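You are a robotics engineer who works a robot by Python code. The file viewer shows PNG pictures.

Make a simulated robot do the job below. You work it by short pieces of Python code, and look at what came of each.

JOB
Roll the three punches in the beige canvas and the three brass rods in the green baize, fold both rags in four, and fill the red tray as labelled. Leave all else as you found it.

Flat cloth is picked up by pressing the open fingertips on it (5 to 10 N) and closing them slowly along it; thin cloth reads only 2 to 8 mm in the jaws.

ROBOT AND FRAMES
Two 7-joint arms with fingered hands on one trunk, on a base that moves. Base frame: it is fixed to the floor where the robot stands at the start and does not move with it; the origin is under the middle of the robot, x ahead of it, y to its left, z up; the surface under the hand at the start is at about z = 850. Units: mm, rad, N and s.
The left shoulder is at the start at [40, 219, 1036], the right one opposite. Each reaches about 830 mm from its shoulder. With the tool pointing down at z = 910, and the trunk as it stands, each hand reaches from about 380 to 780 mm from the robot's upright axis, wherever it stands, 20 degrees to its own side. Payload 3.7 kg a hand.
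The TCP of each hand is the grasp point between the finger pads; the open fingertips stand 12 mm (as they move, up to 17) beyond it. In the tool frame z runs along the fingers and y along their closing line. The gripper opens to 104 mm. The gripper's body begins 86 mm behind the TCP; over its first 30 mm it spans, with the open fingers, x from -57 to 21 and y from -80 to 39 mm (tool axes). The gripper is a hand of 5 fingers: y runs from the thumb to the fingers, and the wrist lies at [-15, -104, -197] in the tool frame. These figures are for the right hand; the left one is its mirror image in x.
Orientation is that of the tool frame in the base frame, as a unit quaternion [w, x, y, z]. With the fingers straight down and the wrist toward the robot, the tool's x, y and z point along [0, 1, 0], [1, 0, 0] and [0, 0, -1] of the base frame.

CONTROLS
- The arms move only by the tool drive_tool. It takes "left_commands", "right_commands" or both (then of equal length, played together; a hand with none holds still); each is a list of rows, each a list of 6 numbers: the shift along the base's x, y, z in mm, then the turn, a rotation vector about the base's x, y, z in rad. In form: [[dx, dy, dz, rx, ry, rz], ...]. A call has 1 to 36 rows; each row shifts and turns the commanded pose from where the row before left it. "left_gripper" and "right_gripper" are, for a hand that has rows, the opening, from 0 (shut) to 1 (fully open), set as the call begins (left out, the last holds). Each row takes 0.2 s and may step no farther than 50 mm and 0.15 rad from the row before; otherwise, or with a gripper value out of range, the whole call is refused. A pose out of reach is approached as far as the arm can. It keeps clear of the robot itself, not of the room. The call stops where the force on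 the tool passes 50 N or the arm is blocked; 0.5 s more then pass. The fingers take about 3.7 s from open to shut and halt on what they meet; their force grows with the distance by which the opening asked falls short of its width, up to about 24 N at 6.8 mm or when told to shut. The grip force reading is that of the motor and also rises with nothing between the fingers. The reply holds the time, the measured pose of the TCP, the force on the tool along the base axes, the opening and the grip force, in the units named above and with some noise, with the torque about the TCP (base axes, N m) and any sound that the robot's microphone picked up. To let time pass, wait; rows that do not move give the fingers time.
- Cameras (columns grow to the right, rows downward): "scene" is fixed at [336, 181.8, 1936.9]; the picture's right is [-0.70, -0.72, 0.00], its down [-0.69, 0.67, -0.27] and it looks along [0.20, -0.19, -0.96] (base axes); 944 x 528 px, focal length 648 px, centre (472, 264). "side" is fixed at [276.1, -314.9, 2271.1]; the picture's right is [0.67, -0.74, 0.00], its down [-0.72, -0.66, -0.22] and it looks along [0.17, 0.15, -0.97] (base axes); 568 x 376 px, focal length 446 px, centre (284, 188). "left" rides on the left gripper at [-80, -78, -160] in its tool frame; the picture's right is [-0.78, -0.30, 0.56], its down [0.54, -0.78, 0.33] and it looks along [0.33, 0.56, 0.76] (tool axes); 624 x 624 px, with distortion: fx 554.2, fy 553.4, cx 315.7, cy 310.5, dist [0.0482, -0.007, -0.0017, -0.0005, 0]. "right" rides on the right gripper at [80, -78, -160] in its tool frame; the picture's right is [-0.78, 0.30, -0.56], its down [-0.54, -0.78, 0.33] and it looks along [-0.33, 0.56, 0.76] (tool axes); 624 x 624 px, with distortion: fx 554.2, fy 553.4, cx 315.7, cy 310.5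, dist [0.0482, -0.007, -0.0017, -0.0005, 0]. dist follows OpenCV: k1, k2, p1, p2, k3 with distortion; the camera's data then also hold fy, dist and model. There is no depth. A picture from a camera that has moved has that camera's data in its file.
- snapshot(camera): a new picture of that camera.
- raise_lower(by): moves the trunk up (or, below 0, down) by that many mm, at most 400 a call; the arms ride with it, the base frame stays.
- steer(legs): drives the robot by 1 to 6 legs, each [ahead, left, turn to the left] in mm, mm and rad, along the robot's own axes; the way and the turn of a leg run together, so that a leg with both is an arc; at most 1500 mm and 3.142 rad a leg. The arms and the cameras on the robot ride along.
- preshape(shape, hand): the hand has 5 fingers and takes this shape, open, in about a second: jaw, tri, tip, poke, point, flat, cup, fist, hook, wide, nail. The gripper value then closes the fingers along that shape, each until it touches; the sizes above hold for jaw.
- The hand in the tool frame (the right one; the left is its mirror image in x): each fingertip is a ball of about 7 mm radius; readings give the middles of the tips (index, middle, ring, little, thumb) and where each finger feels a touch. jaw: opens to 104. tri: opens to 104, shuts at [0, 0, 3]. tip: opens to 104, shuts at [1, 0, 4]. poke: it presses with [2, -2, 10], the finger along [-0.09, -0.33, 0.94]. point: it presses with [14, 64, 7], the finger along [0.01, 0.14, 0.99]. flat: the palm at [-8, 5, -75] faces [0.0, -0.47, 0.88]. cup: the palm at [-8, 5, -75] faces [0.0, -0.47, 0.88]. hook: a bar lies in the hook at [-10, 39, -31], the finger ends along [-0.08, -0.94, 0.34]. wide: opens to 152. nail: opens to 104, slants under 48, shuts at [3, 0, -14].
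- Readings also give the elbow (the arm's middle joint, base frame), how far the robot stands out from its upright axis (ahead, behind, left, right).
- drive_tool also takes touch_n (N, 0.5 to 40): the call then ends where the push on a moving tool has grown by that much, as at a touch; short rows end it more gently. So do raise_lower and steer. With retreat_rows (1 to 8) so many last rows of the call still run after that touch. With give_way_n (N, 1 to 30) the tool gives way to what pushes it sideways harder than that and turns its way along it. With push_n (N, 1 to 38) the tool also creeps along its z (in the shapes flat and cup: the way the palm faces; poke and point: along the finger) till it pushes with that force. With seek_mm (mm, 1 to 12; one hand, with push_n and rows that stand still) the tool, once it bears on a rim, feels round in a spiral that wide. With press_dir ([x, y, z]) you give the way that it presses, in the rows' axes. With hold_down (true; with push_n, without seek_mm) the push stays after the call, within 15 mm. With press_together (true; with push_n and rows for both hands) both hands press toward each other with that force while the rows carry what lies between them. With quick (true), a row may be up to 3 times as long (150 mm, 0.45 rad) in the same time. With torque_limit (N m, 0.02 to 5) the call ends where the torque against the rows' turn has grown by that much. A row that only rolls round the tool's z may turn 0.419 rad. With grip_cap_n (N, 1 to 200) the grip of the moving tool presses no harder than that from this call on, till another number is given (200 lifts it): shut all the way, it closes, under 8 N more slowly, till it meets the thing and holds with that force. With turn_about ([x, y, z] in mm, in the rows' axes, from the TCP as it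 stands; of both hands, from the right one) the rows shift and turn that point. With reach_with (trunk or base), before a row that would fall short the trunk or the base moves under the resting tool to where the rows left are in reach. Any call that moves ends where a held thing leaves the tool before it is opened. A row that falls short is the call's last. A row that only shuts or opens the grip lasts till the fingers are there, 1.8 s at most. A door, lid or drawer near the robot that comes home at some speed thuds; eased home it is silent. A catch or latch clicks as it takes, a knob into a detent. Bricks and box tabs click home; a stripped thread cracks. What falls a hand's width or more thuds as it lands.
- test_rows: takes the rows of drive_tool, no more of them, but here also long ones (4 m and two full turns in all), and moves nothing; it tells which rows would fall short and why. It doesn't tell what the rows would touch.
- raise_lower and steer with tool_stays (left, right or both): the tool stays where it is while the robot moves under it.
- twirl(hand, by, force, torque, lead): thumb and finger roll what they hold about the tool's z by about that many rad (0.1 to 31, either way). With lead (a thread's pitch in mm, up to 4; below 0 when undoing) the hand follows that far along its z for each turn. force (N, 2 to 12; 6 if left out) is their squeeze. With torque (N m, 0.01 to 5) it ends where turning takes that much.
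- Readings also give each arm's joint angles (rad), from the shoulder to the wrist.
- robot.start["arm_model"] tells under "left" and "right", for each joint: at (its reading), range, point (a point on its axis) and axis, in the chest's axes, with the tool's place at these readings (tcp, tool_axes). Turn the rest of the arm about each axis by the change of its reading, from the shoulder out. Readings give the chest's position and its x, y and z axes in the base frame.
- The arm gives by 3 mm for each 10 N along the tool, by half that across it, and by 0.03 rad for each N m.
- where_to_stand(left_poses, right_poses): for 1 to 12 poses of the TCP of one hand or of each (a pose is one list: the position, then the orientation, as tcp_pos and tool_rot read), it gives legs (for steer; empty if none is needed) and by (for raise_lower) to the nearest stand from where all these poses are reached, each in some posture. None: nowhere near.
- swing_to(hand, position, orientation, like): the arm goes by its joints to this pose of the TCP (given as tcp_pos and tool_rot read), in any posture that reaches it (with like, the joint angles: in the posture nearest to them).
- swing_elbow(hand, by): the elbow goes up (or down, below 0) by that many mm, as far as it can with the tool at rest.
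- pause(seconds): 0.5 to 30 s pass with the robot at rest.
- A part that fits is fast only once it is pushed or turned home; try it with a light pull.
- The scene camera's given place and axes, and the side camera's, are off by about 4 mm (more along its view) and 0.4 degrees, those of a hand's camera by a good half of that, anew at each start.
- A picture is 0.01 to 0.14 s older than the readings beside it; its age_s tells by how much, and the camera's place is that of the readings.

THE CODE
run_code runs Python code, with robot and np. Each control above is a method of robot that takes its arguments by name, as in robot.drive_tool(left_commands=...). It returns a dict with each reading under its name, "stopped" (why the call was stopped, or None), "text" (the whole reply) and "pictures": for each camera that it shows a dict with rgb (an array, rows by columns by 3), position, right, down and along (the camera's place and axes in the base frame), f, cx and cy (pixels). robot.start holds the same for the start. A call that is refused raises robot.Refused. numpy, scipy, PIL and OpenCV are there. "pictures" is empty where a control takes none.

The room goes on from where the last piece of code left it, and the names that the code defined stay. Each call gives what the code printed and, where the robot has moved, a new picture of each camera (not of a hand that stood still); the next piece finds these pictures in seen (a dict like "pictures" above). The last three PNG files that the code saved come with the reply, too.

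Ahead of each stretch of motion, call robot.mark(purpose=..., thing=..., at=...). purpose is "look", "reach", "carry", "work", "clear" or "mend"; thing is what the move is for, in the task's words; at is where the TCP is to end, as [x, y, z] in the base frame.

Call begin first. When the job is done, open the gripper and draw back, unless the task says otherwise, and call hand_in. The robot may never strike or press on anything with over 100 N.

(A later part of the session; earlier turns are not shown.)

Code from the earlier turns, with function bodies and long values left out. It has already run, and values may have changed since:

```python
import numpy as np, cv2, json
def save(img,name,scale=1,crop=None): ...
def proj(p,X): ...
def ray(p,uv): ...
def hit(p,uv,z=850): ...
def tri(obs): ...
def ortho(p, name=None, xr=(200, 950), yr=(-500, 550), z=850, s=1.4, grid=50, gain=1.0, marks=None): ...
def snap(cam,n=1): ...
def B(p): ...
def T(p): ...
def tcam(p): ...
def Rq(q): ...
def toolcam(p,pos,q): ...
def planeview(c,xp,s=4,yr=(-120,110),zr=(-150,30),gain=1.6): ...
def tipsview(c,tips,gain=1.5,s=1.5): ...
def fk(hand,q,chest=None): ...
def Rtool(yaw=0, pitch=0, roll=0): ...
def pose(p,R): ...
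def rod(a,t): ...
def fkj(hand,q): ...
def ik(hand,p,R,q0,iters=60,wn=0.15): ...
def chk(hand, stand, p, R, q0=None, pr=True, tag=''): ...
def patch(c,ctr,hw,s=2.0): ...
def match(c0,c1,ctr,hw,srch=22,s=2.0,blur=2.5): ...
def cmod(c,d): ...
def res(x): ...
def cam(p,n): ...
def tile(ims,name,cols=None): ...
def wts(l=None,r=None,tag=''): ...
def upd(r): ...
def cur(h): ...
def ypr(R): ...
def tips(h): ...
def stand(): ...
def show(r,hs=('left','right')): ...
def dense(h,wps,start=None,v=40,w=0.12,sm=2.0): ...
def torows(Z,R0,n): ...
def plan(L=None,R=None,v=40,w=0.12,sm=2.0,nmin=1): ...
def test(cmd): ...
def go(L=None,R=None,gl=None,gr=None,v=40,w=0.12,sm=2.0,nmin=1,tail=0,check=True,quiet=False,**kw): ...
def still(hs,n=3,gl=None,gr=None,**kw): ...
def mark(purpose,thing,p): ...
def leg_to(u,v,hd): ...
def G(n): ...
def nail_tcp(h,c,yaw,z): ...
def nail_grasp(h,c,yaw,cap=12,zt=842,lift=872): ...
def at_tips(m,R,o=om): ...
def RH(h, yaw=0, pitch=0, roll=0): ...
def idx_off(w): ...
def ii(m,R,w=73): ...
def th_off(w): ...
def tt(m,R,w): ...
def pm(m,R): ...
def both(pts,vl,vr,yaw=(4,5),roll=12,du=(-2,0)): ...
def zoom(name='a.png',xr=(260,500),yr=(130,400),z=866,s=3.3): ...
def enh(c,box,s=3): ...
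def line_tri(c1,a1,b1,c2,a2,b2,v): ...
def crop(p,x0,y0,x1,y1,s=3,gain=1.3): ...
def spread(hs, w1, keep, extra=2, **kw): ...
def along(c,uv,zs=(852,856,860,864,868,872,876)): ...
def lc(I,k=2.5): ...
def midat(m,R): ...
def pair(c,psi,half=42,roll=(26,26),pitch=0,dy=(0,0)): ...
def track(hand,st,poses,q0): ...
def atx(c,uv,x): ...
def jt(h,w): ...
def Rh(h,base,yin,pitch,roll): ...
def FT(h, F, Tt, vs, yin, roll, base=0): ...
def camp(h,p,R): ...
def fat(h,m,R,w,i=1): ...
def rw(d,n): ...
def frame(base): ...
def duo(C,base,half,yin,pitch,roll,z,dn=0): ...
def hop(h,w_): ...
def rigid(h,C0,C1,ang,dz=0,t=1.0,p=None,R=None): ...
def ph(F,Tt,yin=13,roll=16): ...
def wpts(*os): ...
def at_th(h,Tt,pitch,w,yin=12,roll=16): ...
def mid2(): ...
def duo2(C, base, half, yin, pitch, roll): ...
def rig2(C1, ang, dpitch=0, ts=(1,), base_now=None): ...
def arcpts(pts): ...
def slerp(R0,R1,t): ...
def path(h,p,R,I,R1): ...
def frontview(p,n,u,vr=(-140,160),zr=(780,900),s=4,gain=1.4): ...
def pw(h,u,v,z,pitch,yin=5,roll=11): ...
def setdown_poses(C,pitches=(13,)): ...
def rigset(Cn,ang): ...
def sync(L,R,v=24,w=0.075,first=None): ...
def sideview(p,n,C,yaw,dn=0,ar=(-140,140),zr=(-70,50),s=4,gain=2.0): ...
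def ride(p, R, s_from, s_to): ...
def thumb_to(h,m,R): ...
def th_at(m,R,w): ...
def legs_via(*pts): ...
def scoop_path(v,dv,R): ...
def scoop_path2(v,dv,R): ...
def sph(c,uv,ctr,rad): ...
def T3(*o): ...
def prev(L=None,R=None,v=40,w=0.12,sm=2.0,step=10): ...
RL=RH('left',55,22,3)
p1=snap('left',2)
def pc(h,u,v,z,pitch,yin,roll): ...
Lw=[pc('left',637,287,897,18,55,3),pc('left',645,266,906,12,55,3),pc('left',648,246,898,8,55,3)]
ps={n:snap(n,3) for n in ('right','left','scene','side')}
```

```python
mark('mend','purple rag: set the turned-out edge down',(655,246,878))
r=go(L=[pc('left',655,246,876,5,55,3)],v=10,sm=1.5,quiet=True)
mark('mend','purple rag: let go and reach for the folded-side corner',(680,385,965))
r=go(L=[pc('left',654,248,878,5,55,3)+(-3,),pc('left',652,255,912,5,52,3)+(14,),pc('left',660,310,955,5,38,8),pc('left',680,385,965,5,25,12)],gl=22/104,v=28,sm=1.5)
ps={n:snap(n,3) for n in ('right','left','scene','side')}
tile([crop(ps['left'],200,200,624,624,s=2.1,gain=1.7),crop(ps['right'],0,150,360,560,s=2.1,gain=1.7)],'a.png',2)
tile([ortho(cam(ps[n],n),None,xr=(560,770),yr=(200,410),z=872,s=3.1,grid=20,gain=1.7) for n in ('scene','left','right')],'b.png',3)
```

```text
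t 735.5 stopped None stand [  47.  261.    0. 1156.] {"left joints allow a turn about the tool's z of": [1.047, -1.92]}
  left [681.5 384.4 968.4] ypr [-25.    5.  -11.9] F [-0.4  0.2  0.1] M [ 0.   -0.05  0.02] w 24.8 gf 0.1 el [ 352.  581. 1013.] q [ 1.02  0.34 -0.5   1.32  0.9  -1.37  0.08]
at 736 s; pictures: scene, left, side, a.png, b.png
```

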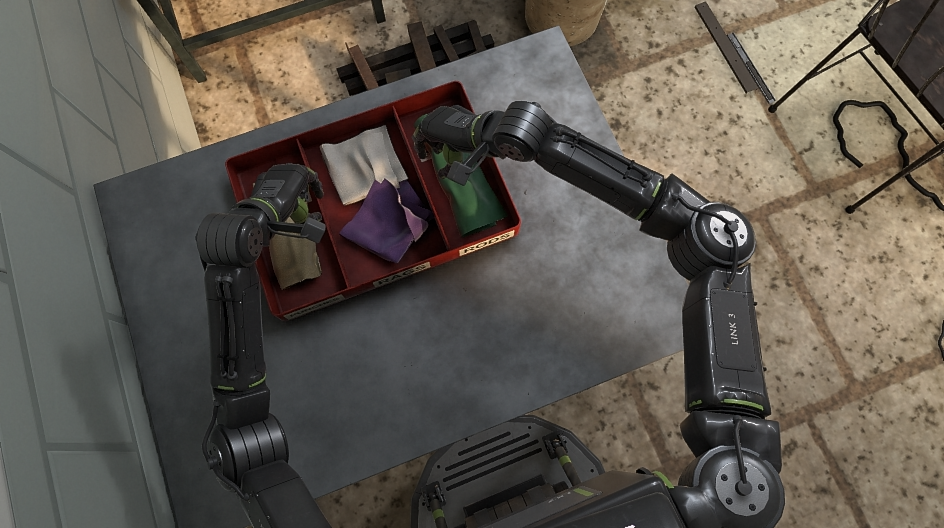

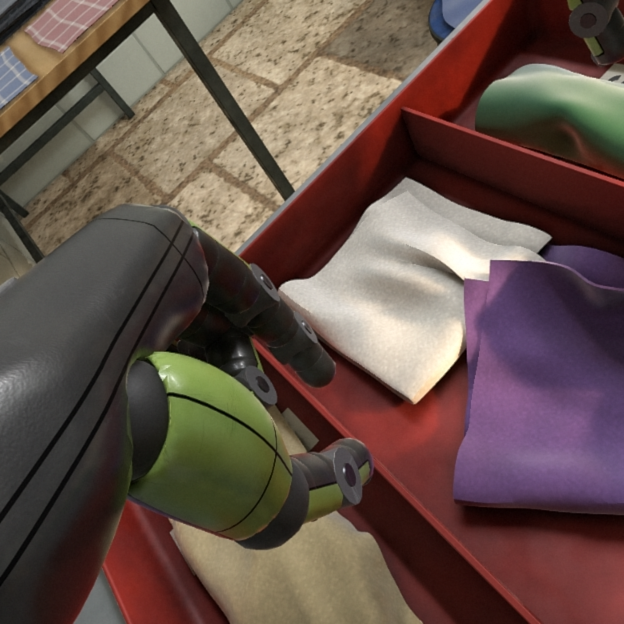

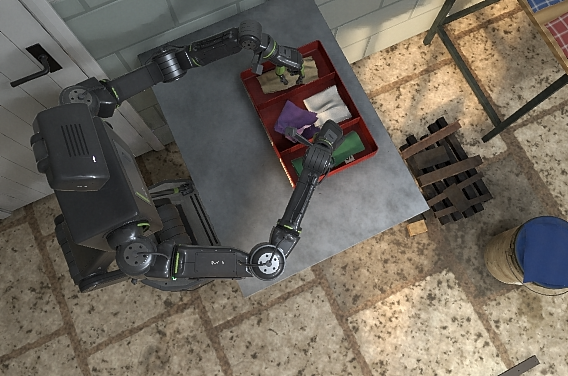

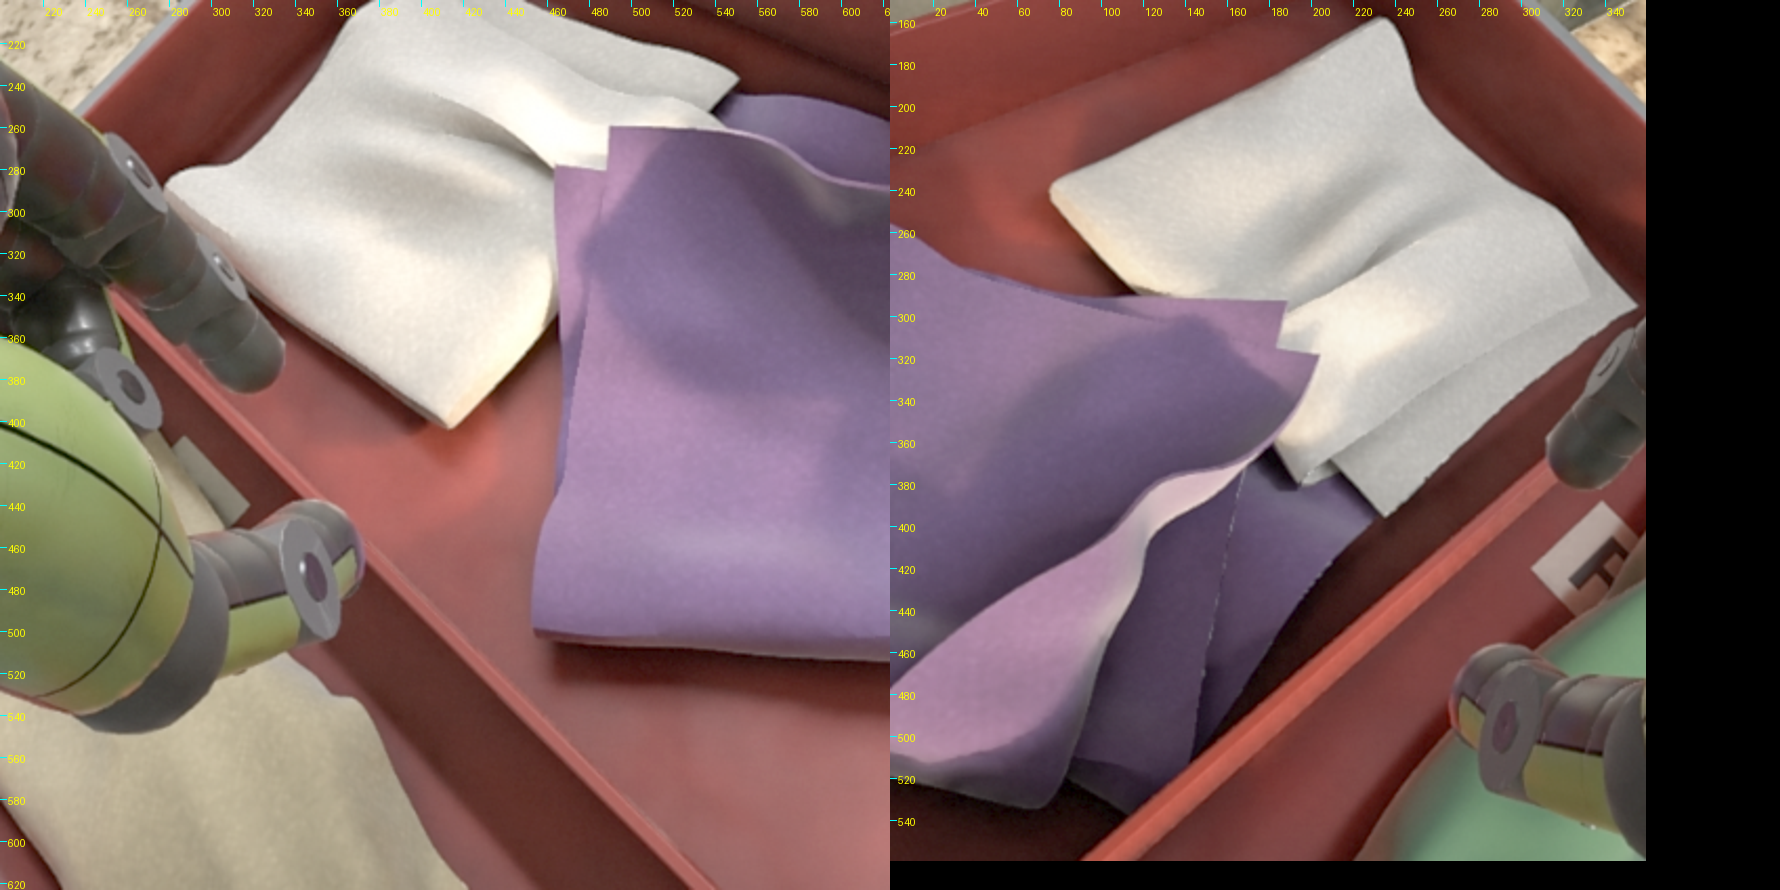

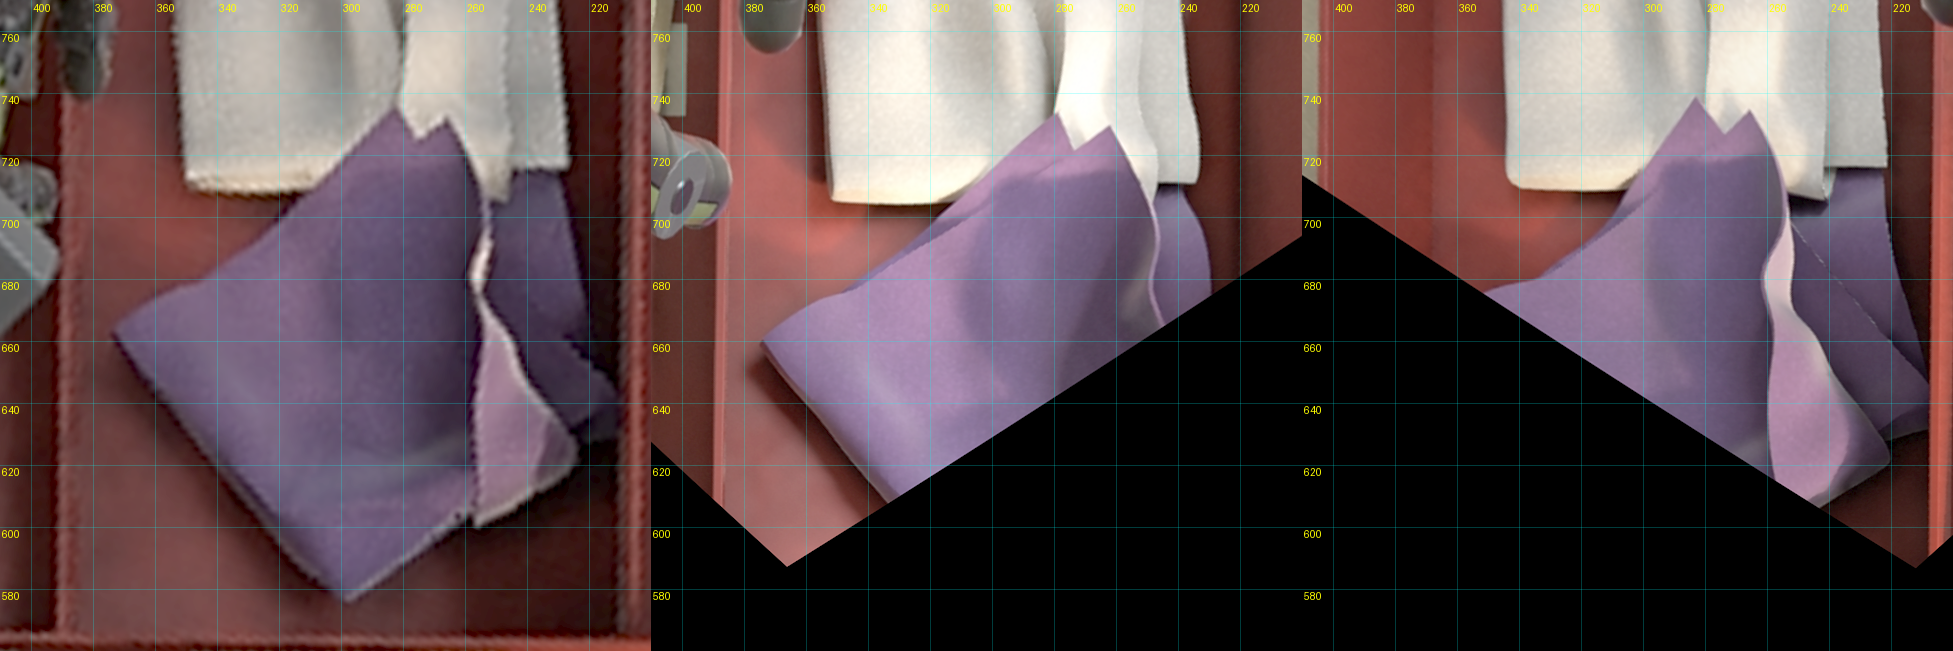

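```python
cr=cam(ps['right'],'right'); cs=cam(ps['side'],'side'); cc=cam(ps['scene'],'scene'); cl=cam(ps['left'],'left')
print('A',T3((cl,(490,260)),(cr,(204,317))))
print('M',T3((cl,(464,278)),(cr,(188,292))))
print('white near-left corner',T3((cl,(413,402)),(cr,(75,238))))
print('white near-right corner',T3((cl,(551,236)),(cr,(235,395))))
print('white far-right corner',T3((cl,(407,179)),(cr,(355,295))))
print('edge kink',T3((cl,(597,284)),(cr,(128,378))))
I=crop(ps['scene'],330,165,440,275,s=8.4,gain=1.6)
tile([I,crop(ps['side'],262,88,332,148,s=13,gain=1.3)],'a.png',2)
```

```text
A (array([729., 264., 877.]), [array([-3.6, -2.9]), array([-3.5,  3.2])])
M (array([733., 281., 878.]), [array([-3. , -2.5]), array([-3. ,  2.7])])
white near-left corner (array([715., 350., 861.]), [array([-3.1, -2.8]), array([-3.2,  2.5])])
white near-right corner (array([723., 224., 856.]), [array([-3. , -2.2]), array([-2.8,  2.6])])
white far-right corner (array([841., 225., 851.]), [array([-3.7, -3.8]), array([-4. ,  3.9])])
edge kink (array([672., 257., 889.]), [array([-4.7, -3.1]), array([-4.4,  3.6])])
at 736 s; pictures: a.png
```

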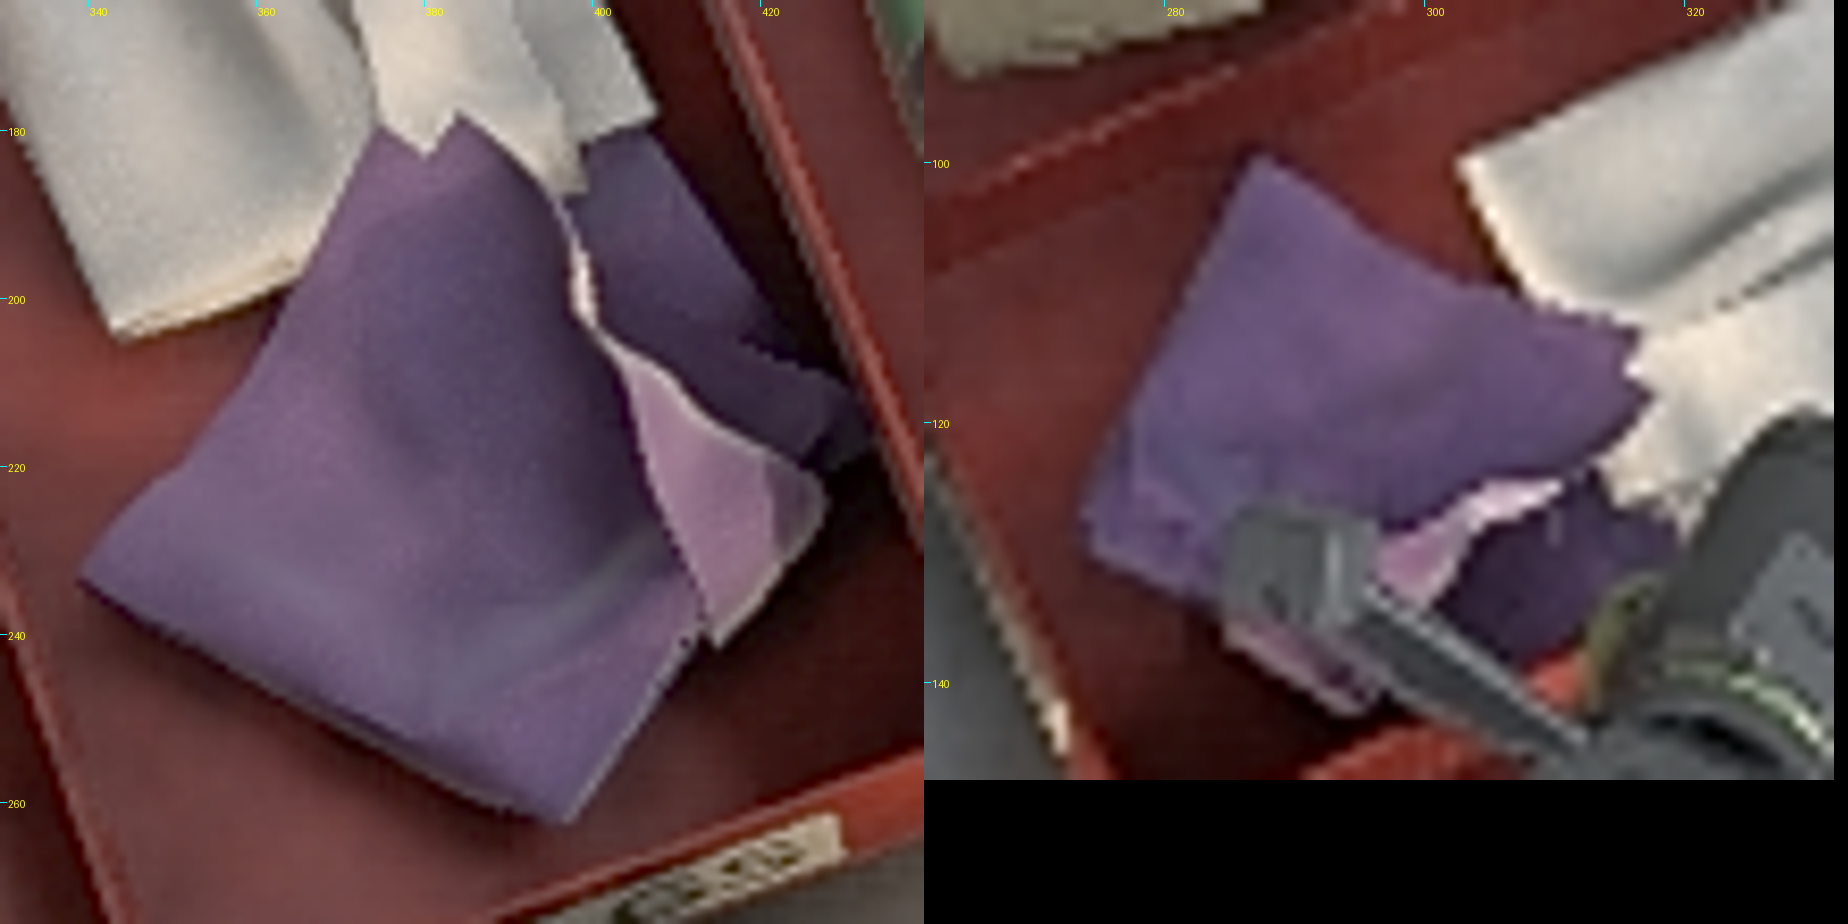

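```python
RR=RH('right',0,35,0)
Rw=[pw('right',690,235,955,20,12,7),th_at((692,274,905),RR,38)]
prev(None,Rw)
mark('mend','purple rag: pinch its two open corners together',tuple(th_at((692,274,869),RR,38)[0]))
r=go(R=Rw,gr=38/104,v=26,w=0.11)
print(tips('right').round(1))
ps={n:snap(n,3) for n in ('right','left')}
tile([crop(ps['left'],300,150,624,560,s=2.2,gain=1.7),crop(ps['right'],100,250,460,624,s=2.4,gain=1.7)],'a.png',2)
```

```text
right err 0.0 margin 0.59 elbows [(np.int64(371), np.int64(-98), np.int64(1106)), (np.int64(370), np.int64(-95), np.int64(1095)), (np.int64(374), np.int64(-65), np.int64(1063)), (np.int64(373), np.int64(-9), np.int64(1021)), (np.int64(370), np.int64(3), np.int64(1012))]
cam dist [199, 191, 166, 138, 118, 113, 123, 130]
tcp dist [196, 191, 176, 159, 143, 132, 125, 123]
t 738.3 stopped None stand [  47.  261.    0. 1155.] {"right joints allow a turn about the tool's z of": [1.571, -1.396]}
  right [712.7 273.3 923.1] ypr [ 0.7 34.6 -0.5] F [-0.4 -0.3  0.8] M [-0.01  0.07  0.03] w 37.8 gf 0.0 el [ 380.   -5. 1044.] q [ 1.2   0.22 -1.46  1.4  -0.03 -1.18  1.46]
[[736.4 274.  934.5]
 [682.8 264.8 959.3]
 [676.3 248.4 964.8]
 [672.3 237.7 969.9]
 [692.6 273.5 904.9]]
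at 738 s; pictures: scene, right, side, a.png
```

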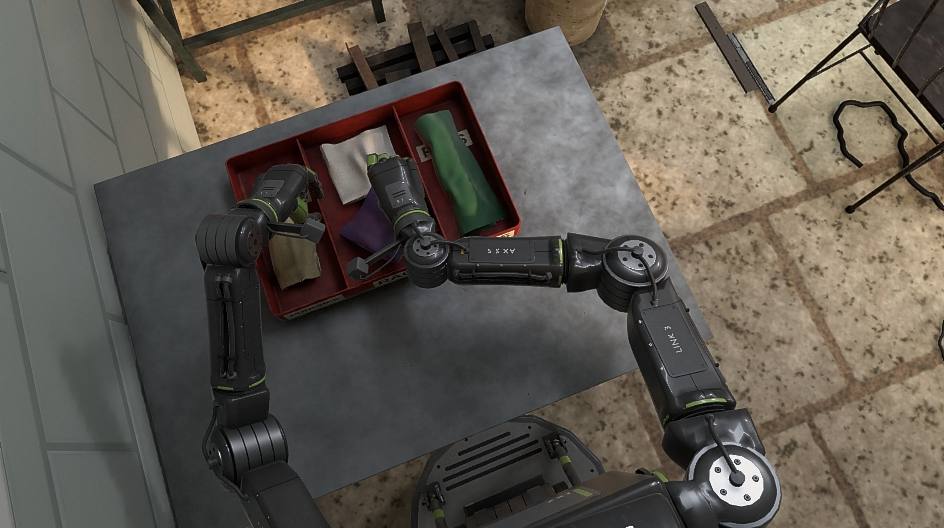

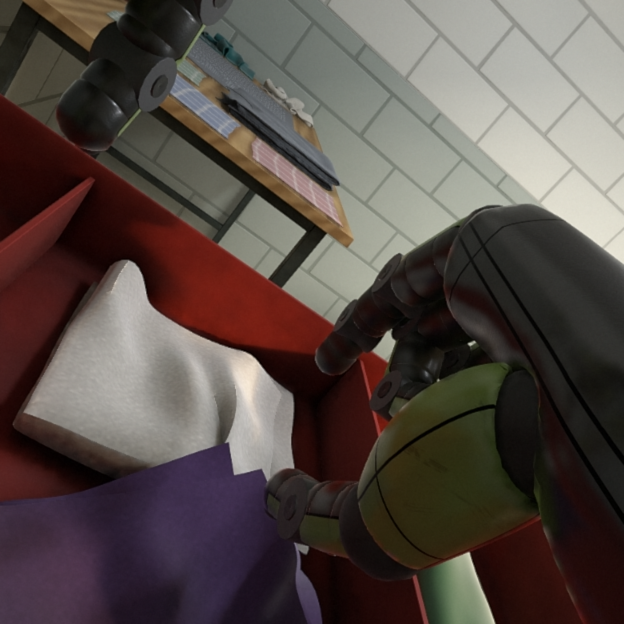

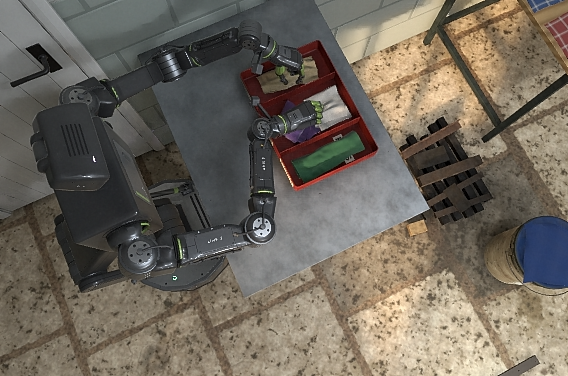

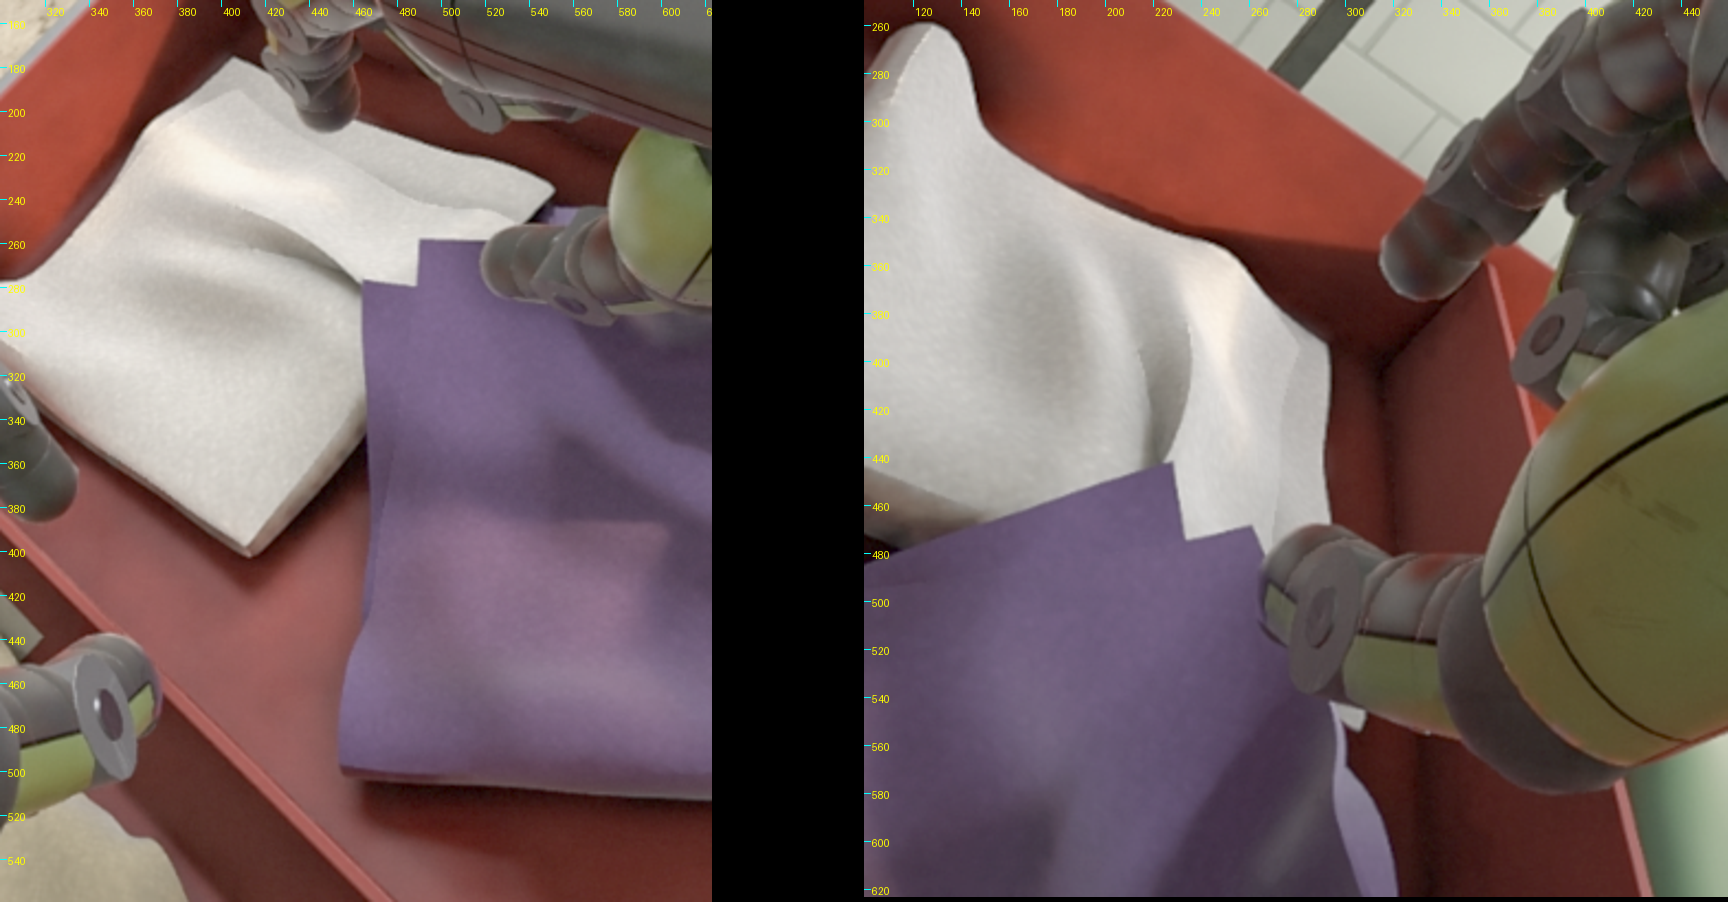

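```python
cr1=cr; cr=cam(ps['right'],'right')
print('A',T3((cr,(261,468)),(cr1,(204,317))))
print('M',T3((cr,(228,442)),(cr1,(188,292))))
print('notch',T3((cr,(233,474)),(cr1,(183,314))))
print('white nl',T3((cr,(13,425)),(cr1,(75,238))))
print('white fr',T3((cr,(294,393)),(cr1,(355,295))))
```

```text
A (array([728., 263., 883.]), [array([-0.1, -1.4]), array([-0.3,  1. ])])
M (array([732., 279., 883.]), [array([-0.1, -1. ]), array([-0.2,  0.7])])
notch (array([724., 272., 878.]), [array([-0.1, -1.3]), array([-0.3,  0.9])])
white nl (array([716., 349., 861.]), [array([ 0.3, -5.1]), array([-0.7,  2.9])])
white fr (array([837., 224., 861.]), [array([-0.1, -0. ]), array([-0.,  0.])])
at 738 s; pictures: none, as the robot has not moved
```

```python
r=go(R=[th_at((694,273,868),RR,38)],v=8,sm=1.0,touch_n=1.8)
print(tips('right').round(1))
ps={n:snap(n,3) for n in ('right','left')}
tile([crop(ps['left'],300,150,624,560,s=2.2,gain=1.7),crop(ps['right'],100,250,460,624,s=2.4,gain=1.7)],'a.png',2)
```

```text
t 740.3 stopped None stand [  47.  261.    0. 1156.] {"right joints allow a turn about the tool's z of": [1.396, -1.396]}
  right [714.5 272.7 884.9] ypr [-0.3 35.3  0.2] F [-0.5 -0.5  1.2] M [0.02 0.05 0.08] w 37.8 gf 0.1 el [ 373.    2. 1027.] q [ 1.14  0.2  -1.49  1.33 -0.12 -1.13  1.55]
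[[738.1 273.  896.6]
 [684.2 264.1 920.6]
 [677.4 247.7 925.9]
 [673.2 237.  930.9]
 [694.7 273.2 866.4]]
at 740 s; pictures: scene, right, side, a.png
```

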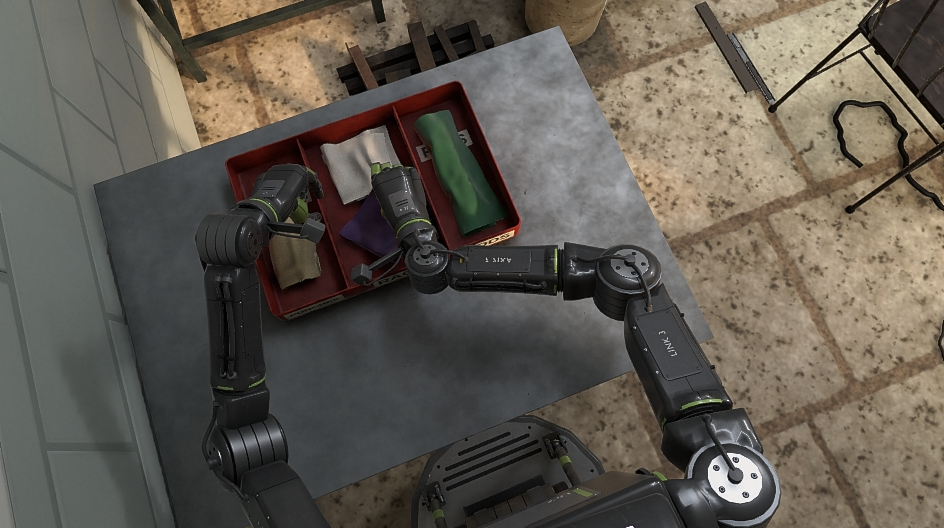

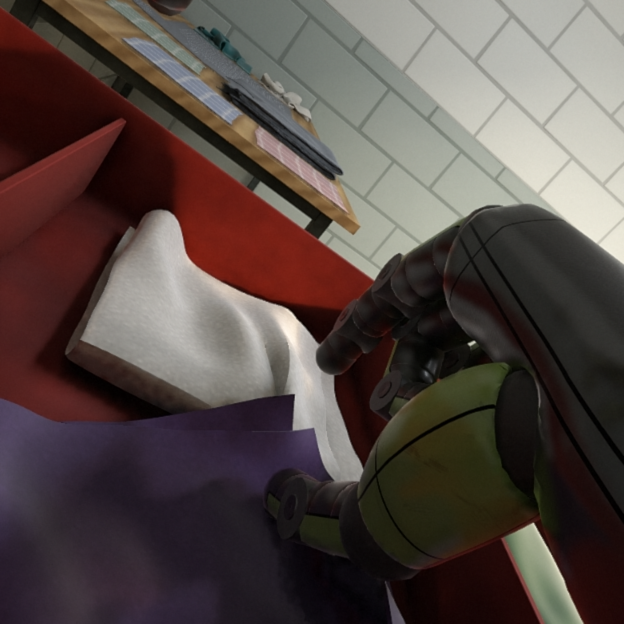

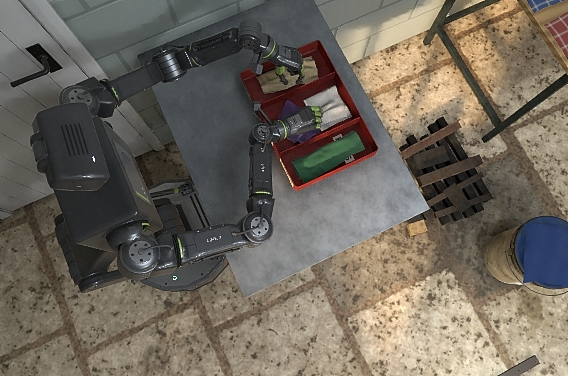

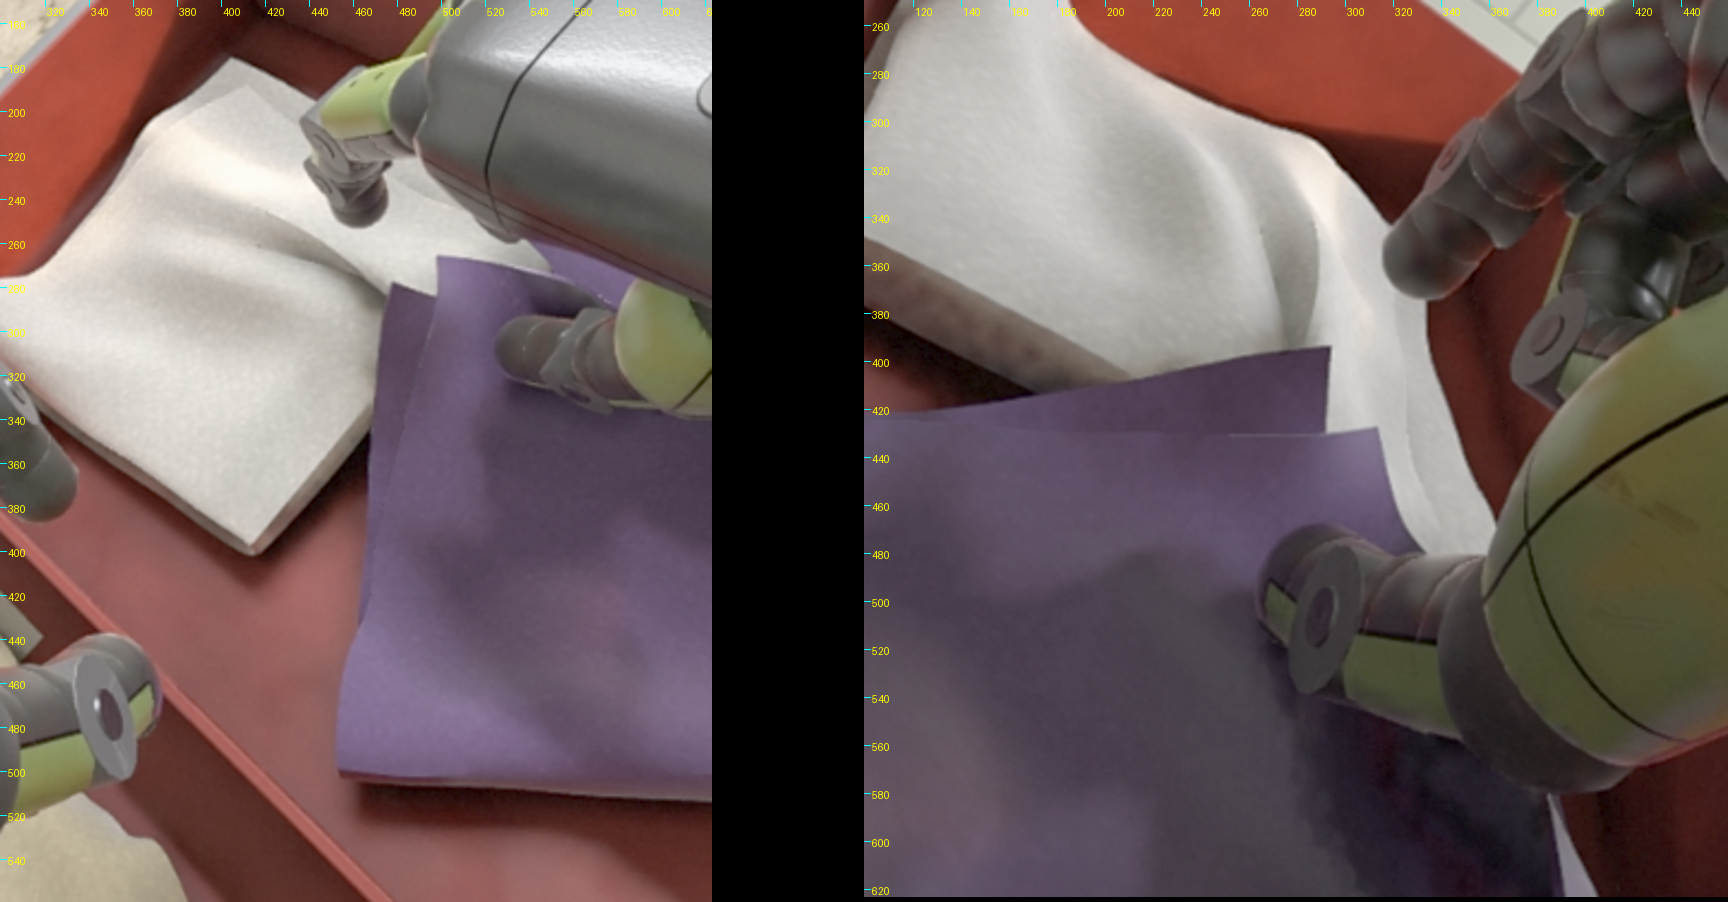

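```python
cr=cam(ps['right'],'right'); cl=cam(ps['left'],'left')
print('A',T3((cr,(313,428)),(cl,(498,265))))
print('M',T3((cr,(293,394)),(cl,(477,277))))
print('white nl',T3((cr,(65,355)),(cl,(413,402))))
print('index',T3((cr,(334,357)),(cl,(463,240))), 'thumb',T3((cr,(285,492)),(cl,(537,306))))
```

```text
A (array([719., 265., 878.]), [array([-3.1, -1.8]), array([ 2.1, -1.4])])
M (array([720., 280., 886.]), [array([-3. , -1.6]), array([ 1.9, -1.5])])
white nl (array([712., 349., 860.]), [array([-3.8, -1.1]), array([ 1.1, -1.7])])
index (array([732., 272., 901.]), [array([-2.9, -1.6]), array([ 2. , -1.5])]) thumb (array([692., 271., 869.]), [array([-2.7, -1.6]), array([ 1.8, -1.1])])
at 740 s; pictures: none, as the robot has not moved
```

```python
th=tips('right')[4]
r=go(R=[th_at((th[0],th[1],867),RH('right',5,20,0),24)+(-4,)],gr=24/104,sm=0.5,quiet=True)
print(tips('right').round(1)[[0,4]])
p1=snap('right',2); p2=snap('left',2)
r=go(R=[th_at((th[0]+0.5,th[1],868),RH('right',5,25,0),10)+(-2.5,),th_at((th[0]+1,th[1],871),RH('right',5,30,0),-1)+(-2,)],gr=0,sm=0.5,tail=2)
print(tips('right').round(1)[[0,4]])
ps={n:snap(n,3) for n in ('right','left')}
tile([crop(p2,380,180,624,420,s=3.4,gain=1.7),crop(p1,180,300,420,540,s=3.4,gain=1.9),crop(ps['left'],380,180,624,420,s=3.4,gain=1.7),crop(ps['right'],180,300,420,540,s=3.4,gain=1.9)],'a.png',2)
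```

```text
t 741.8 stopped stopped in row 5 (right hand): the held thing left the tool; the commanded pose is now the measured one stand [  47.  261.    0. 1156.] {"right joints allow a turn about the tool's z of": [1.222, -0.698], 'stopped in row 5 (right hand)': 'the held thing left the tool; the commanded pose is now the measured one'}
  right [712.6 275.1 876.9] ypr [ 4.8 20.  -0.2] F [-0.2 -0.7  0.5] M [ 0.06 -0.02  0.08] w 23.1 gf 0.2 el [ 384.    2. 1053.] q [ 1.23  0.2  -1.46  1.25  0.3  -1.04  1.26]
[[730.6 277.1 879. ]
 [696.3 273.2 866.9]]
t 743.8 stopped None stand [  47.  261.    0. 1156.] {'left_mean force': [-0.18, 0.29, 0.15], 'right_mean force': [-0.37, -0.32, 0.62], "right joints allow a turn about the tool's z of": [1.571, -1.222]}
  right [700.2 273.6 877.4] ypr [ 4.8 30.1  0. ] F [-0.3 -0.6  0.7] M [0.03 0.03 0.08] w 0.0 gf 10.3 el [ 371.  -16. 1030.] q [ 1.15  0.26 -1.48  1.4   0.01 -1.06  1.44]
[[707.6 275.3 877.3]
 [696.5 271.7 869.9]]
at 744 s; pictures: scene, right, side, a.png
```

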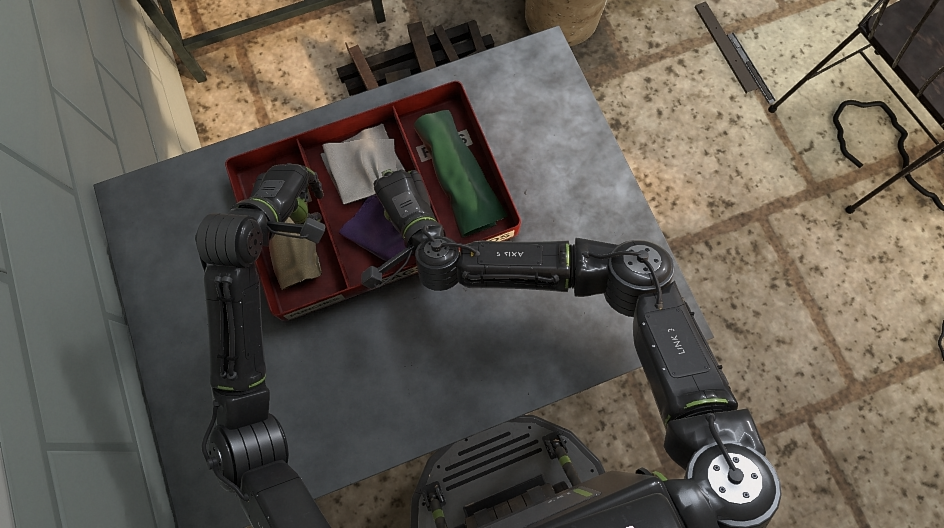

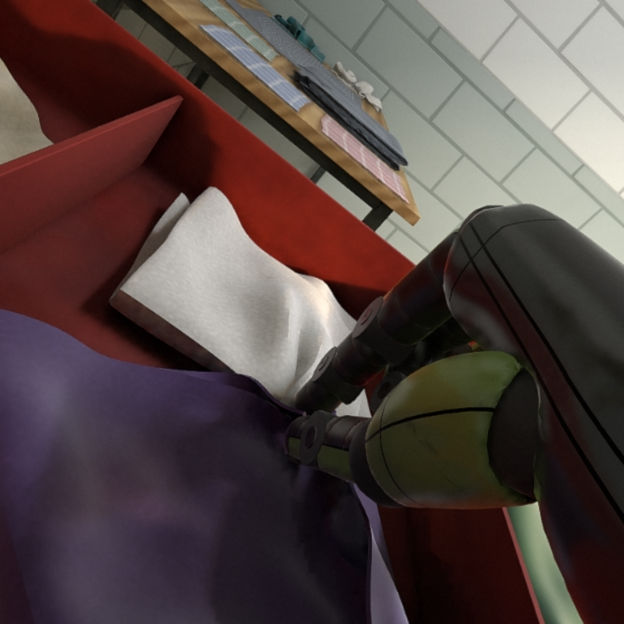

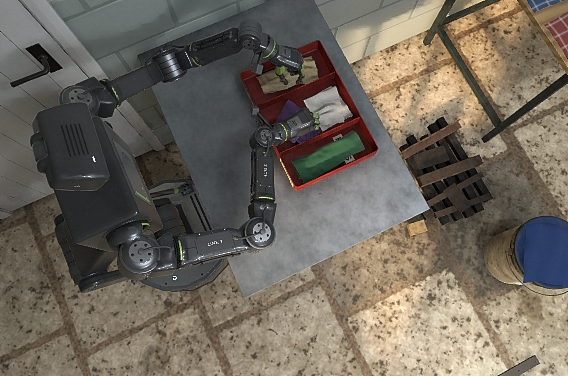

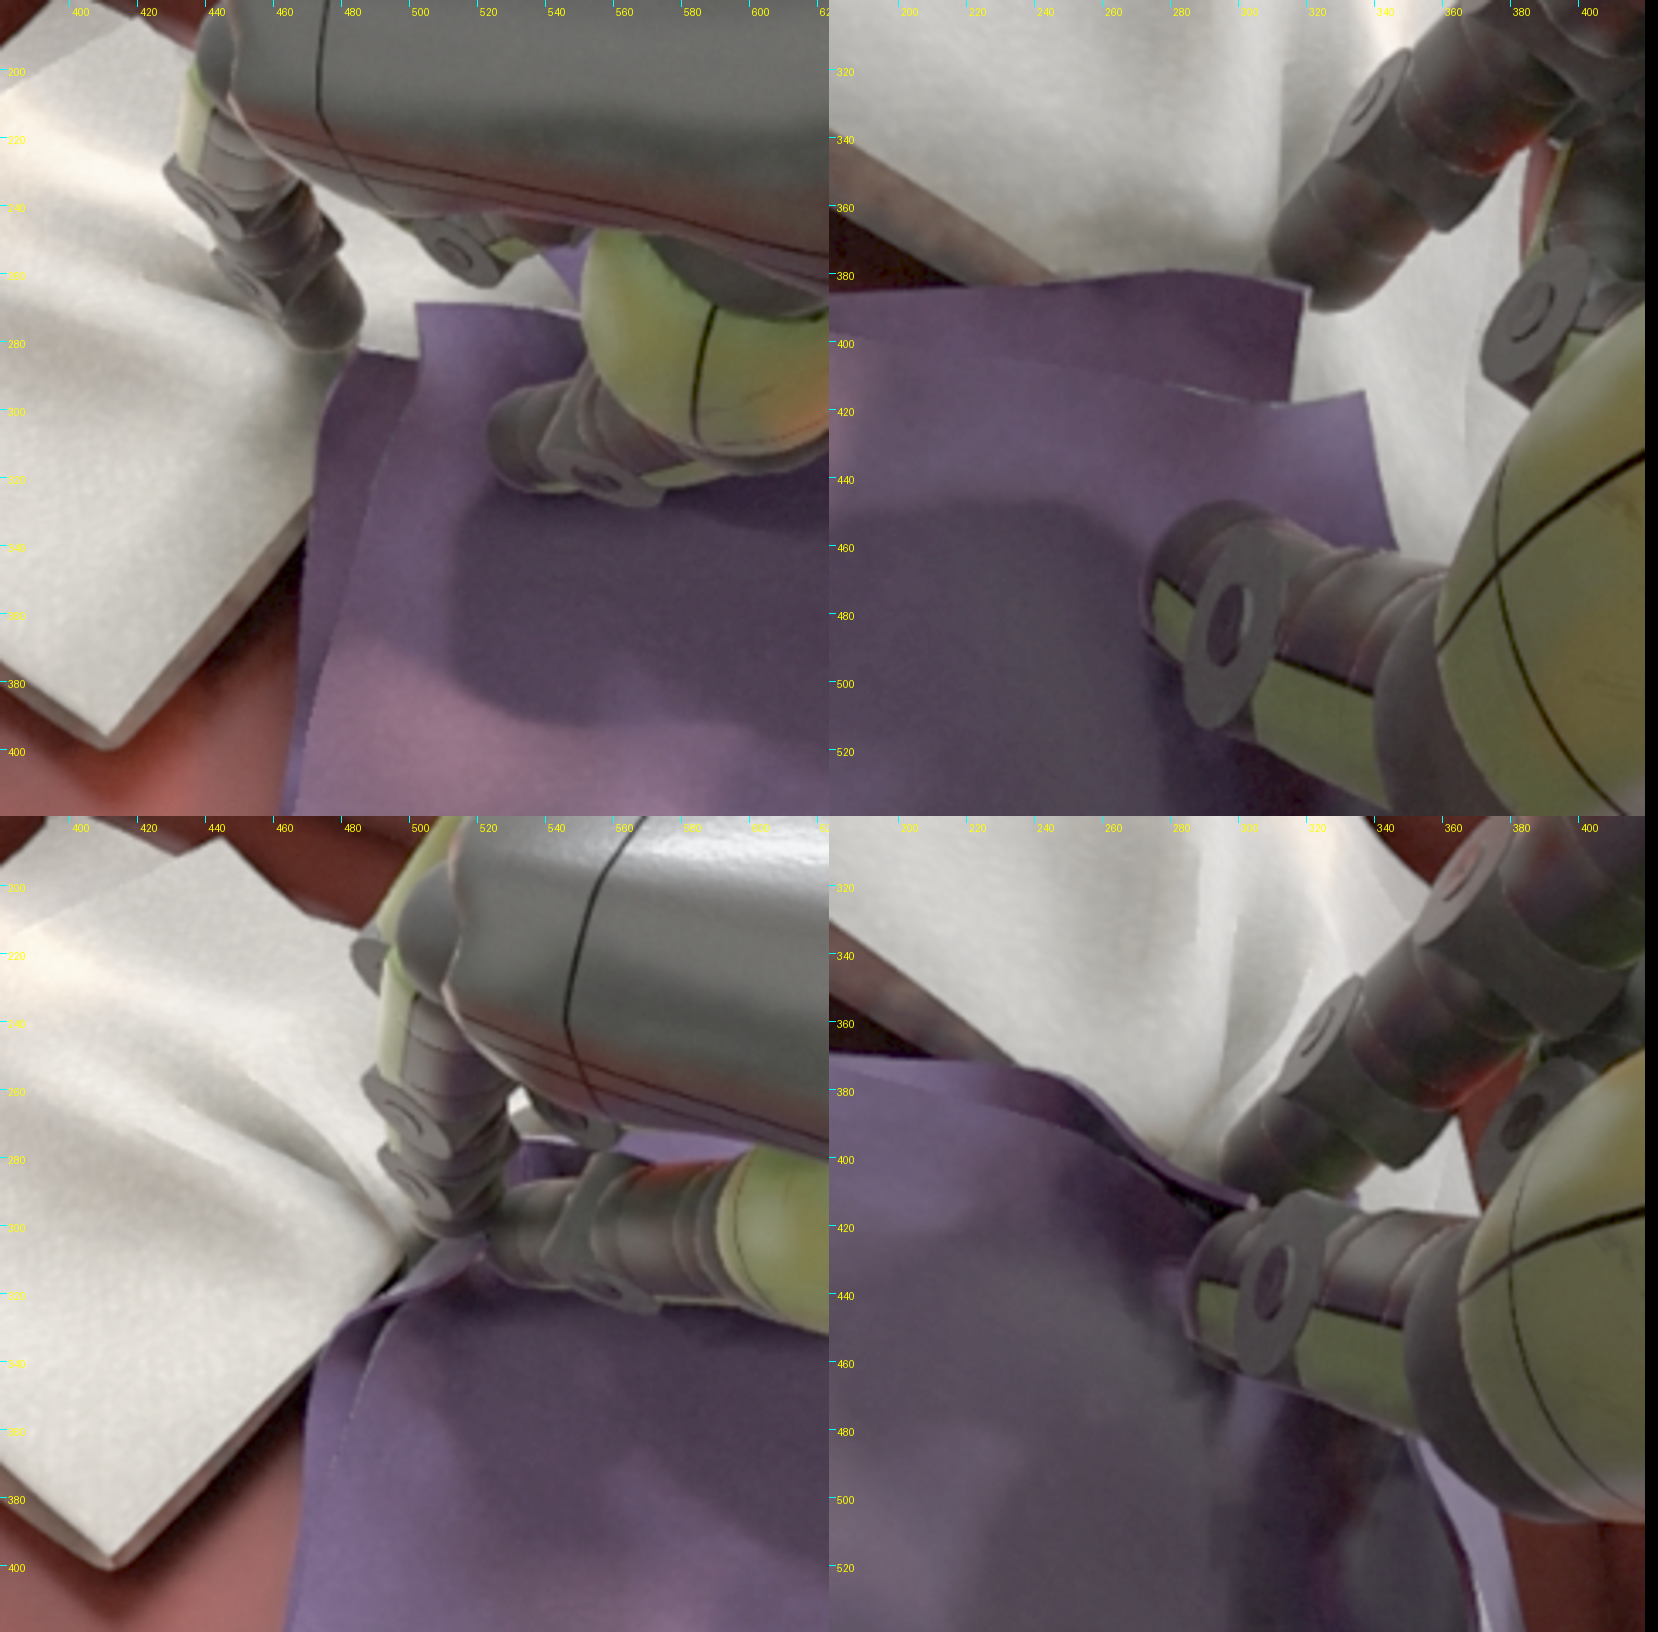

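```python
mark('mend','purple rag: lift its open corners off the white packet',(699,268,896))
r=go(R=[pc('right',700,270,893,24,9,3)],v=7,w=0.06,sm=1.0)
ps={n:snap(n,3) for n in ('right','left','scene')}
tile([crop(ps['left'],260,150,624,540,s=2.3,gain=1.7),crop(ps['right'],40,180,440,600,s=2.2,gain=1.9)],'a.png',2)
```

```text
t 745.1 stopped None stand [  47.  261.    0. 1156.] {"right joints allow a turn about the tool's z of": [1.745, -0.698]}
  right [700.7 270.  896.9] ypr [ 9.2 24.   2.9] F [-0.4 -0.4  0.4] M [ 0.02 -0.01  0.03] w 0.0 gf 2.9 el [ 376.  -33. 1053.] q [ 1.22  0.31 -1.44  1.42  0.26 -0.96  1.28]
at 745 s; pictures: scene, right, side, a.png
```

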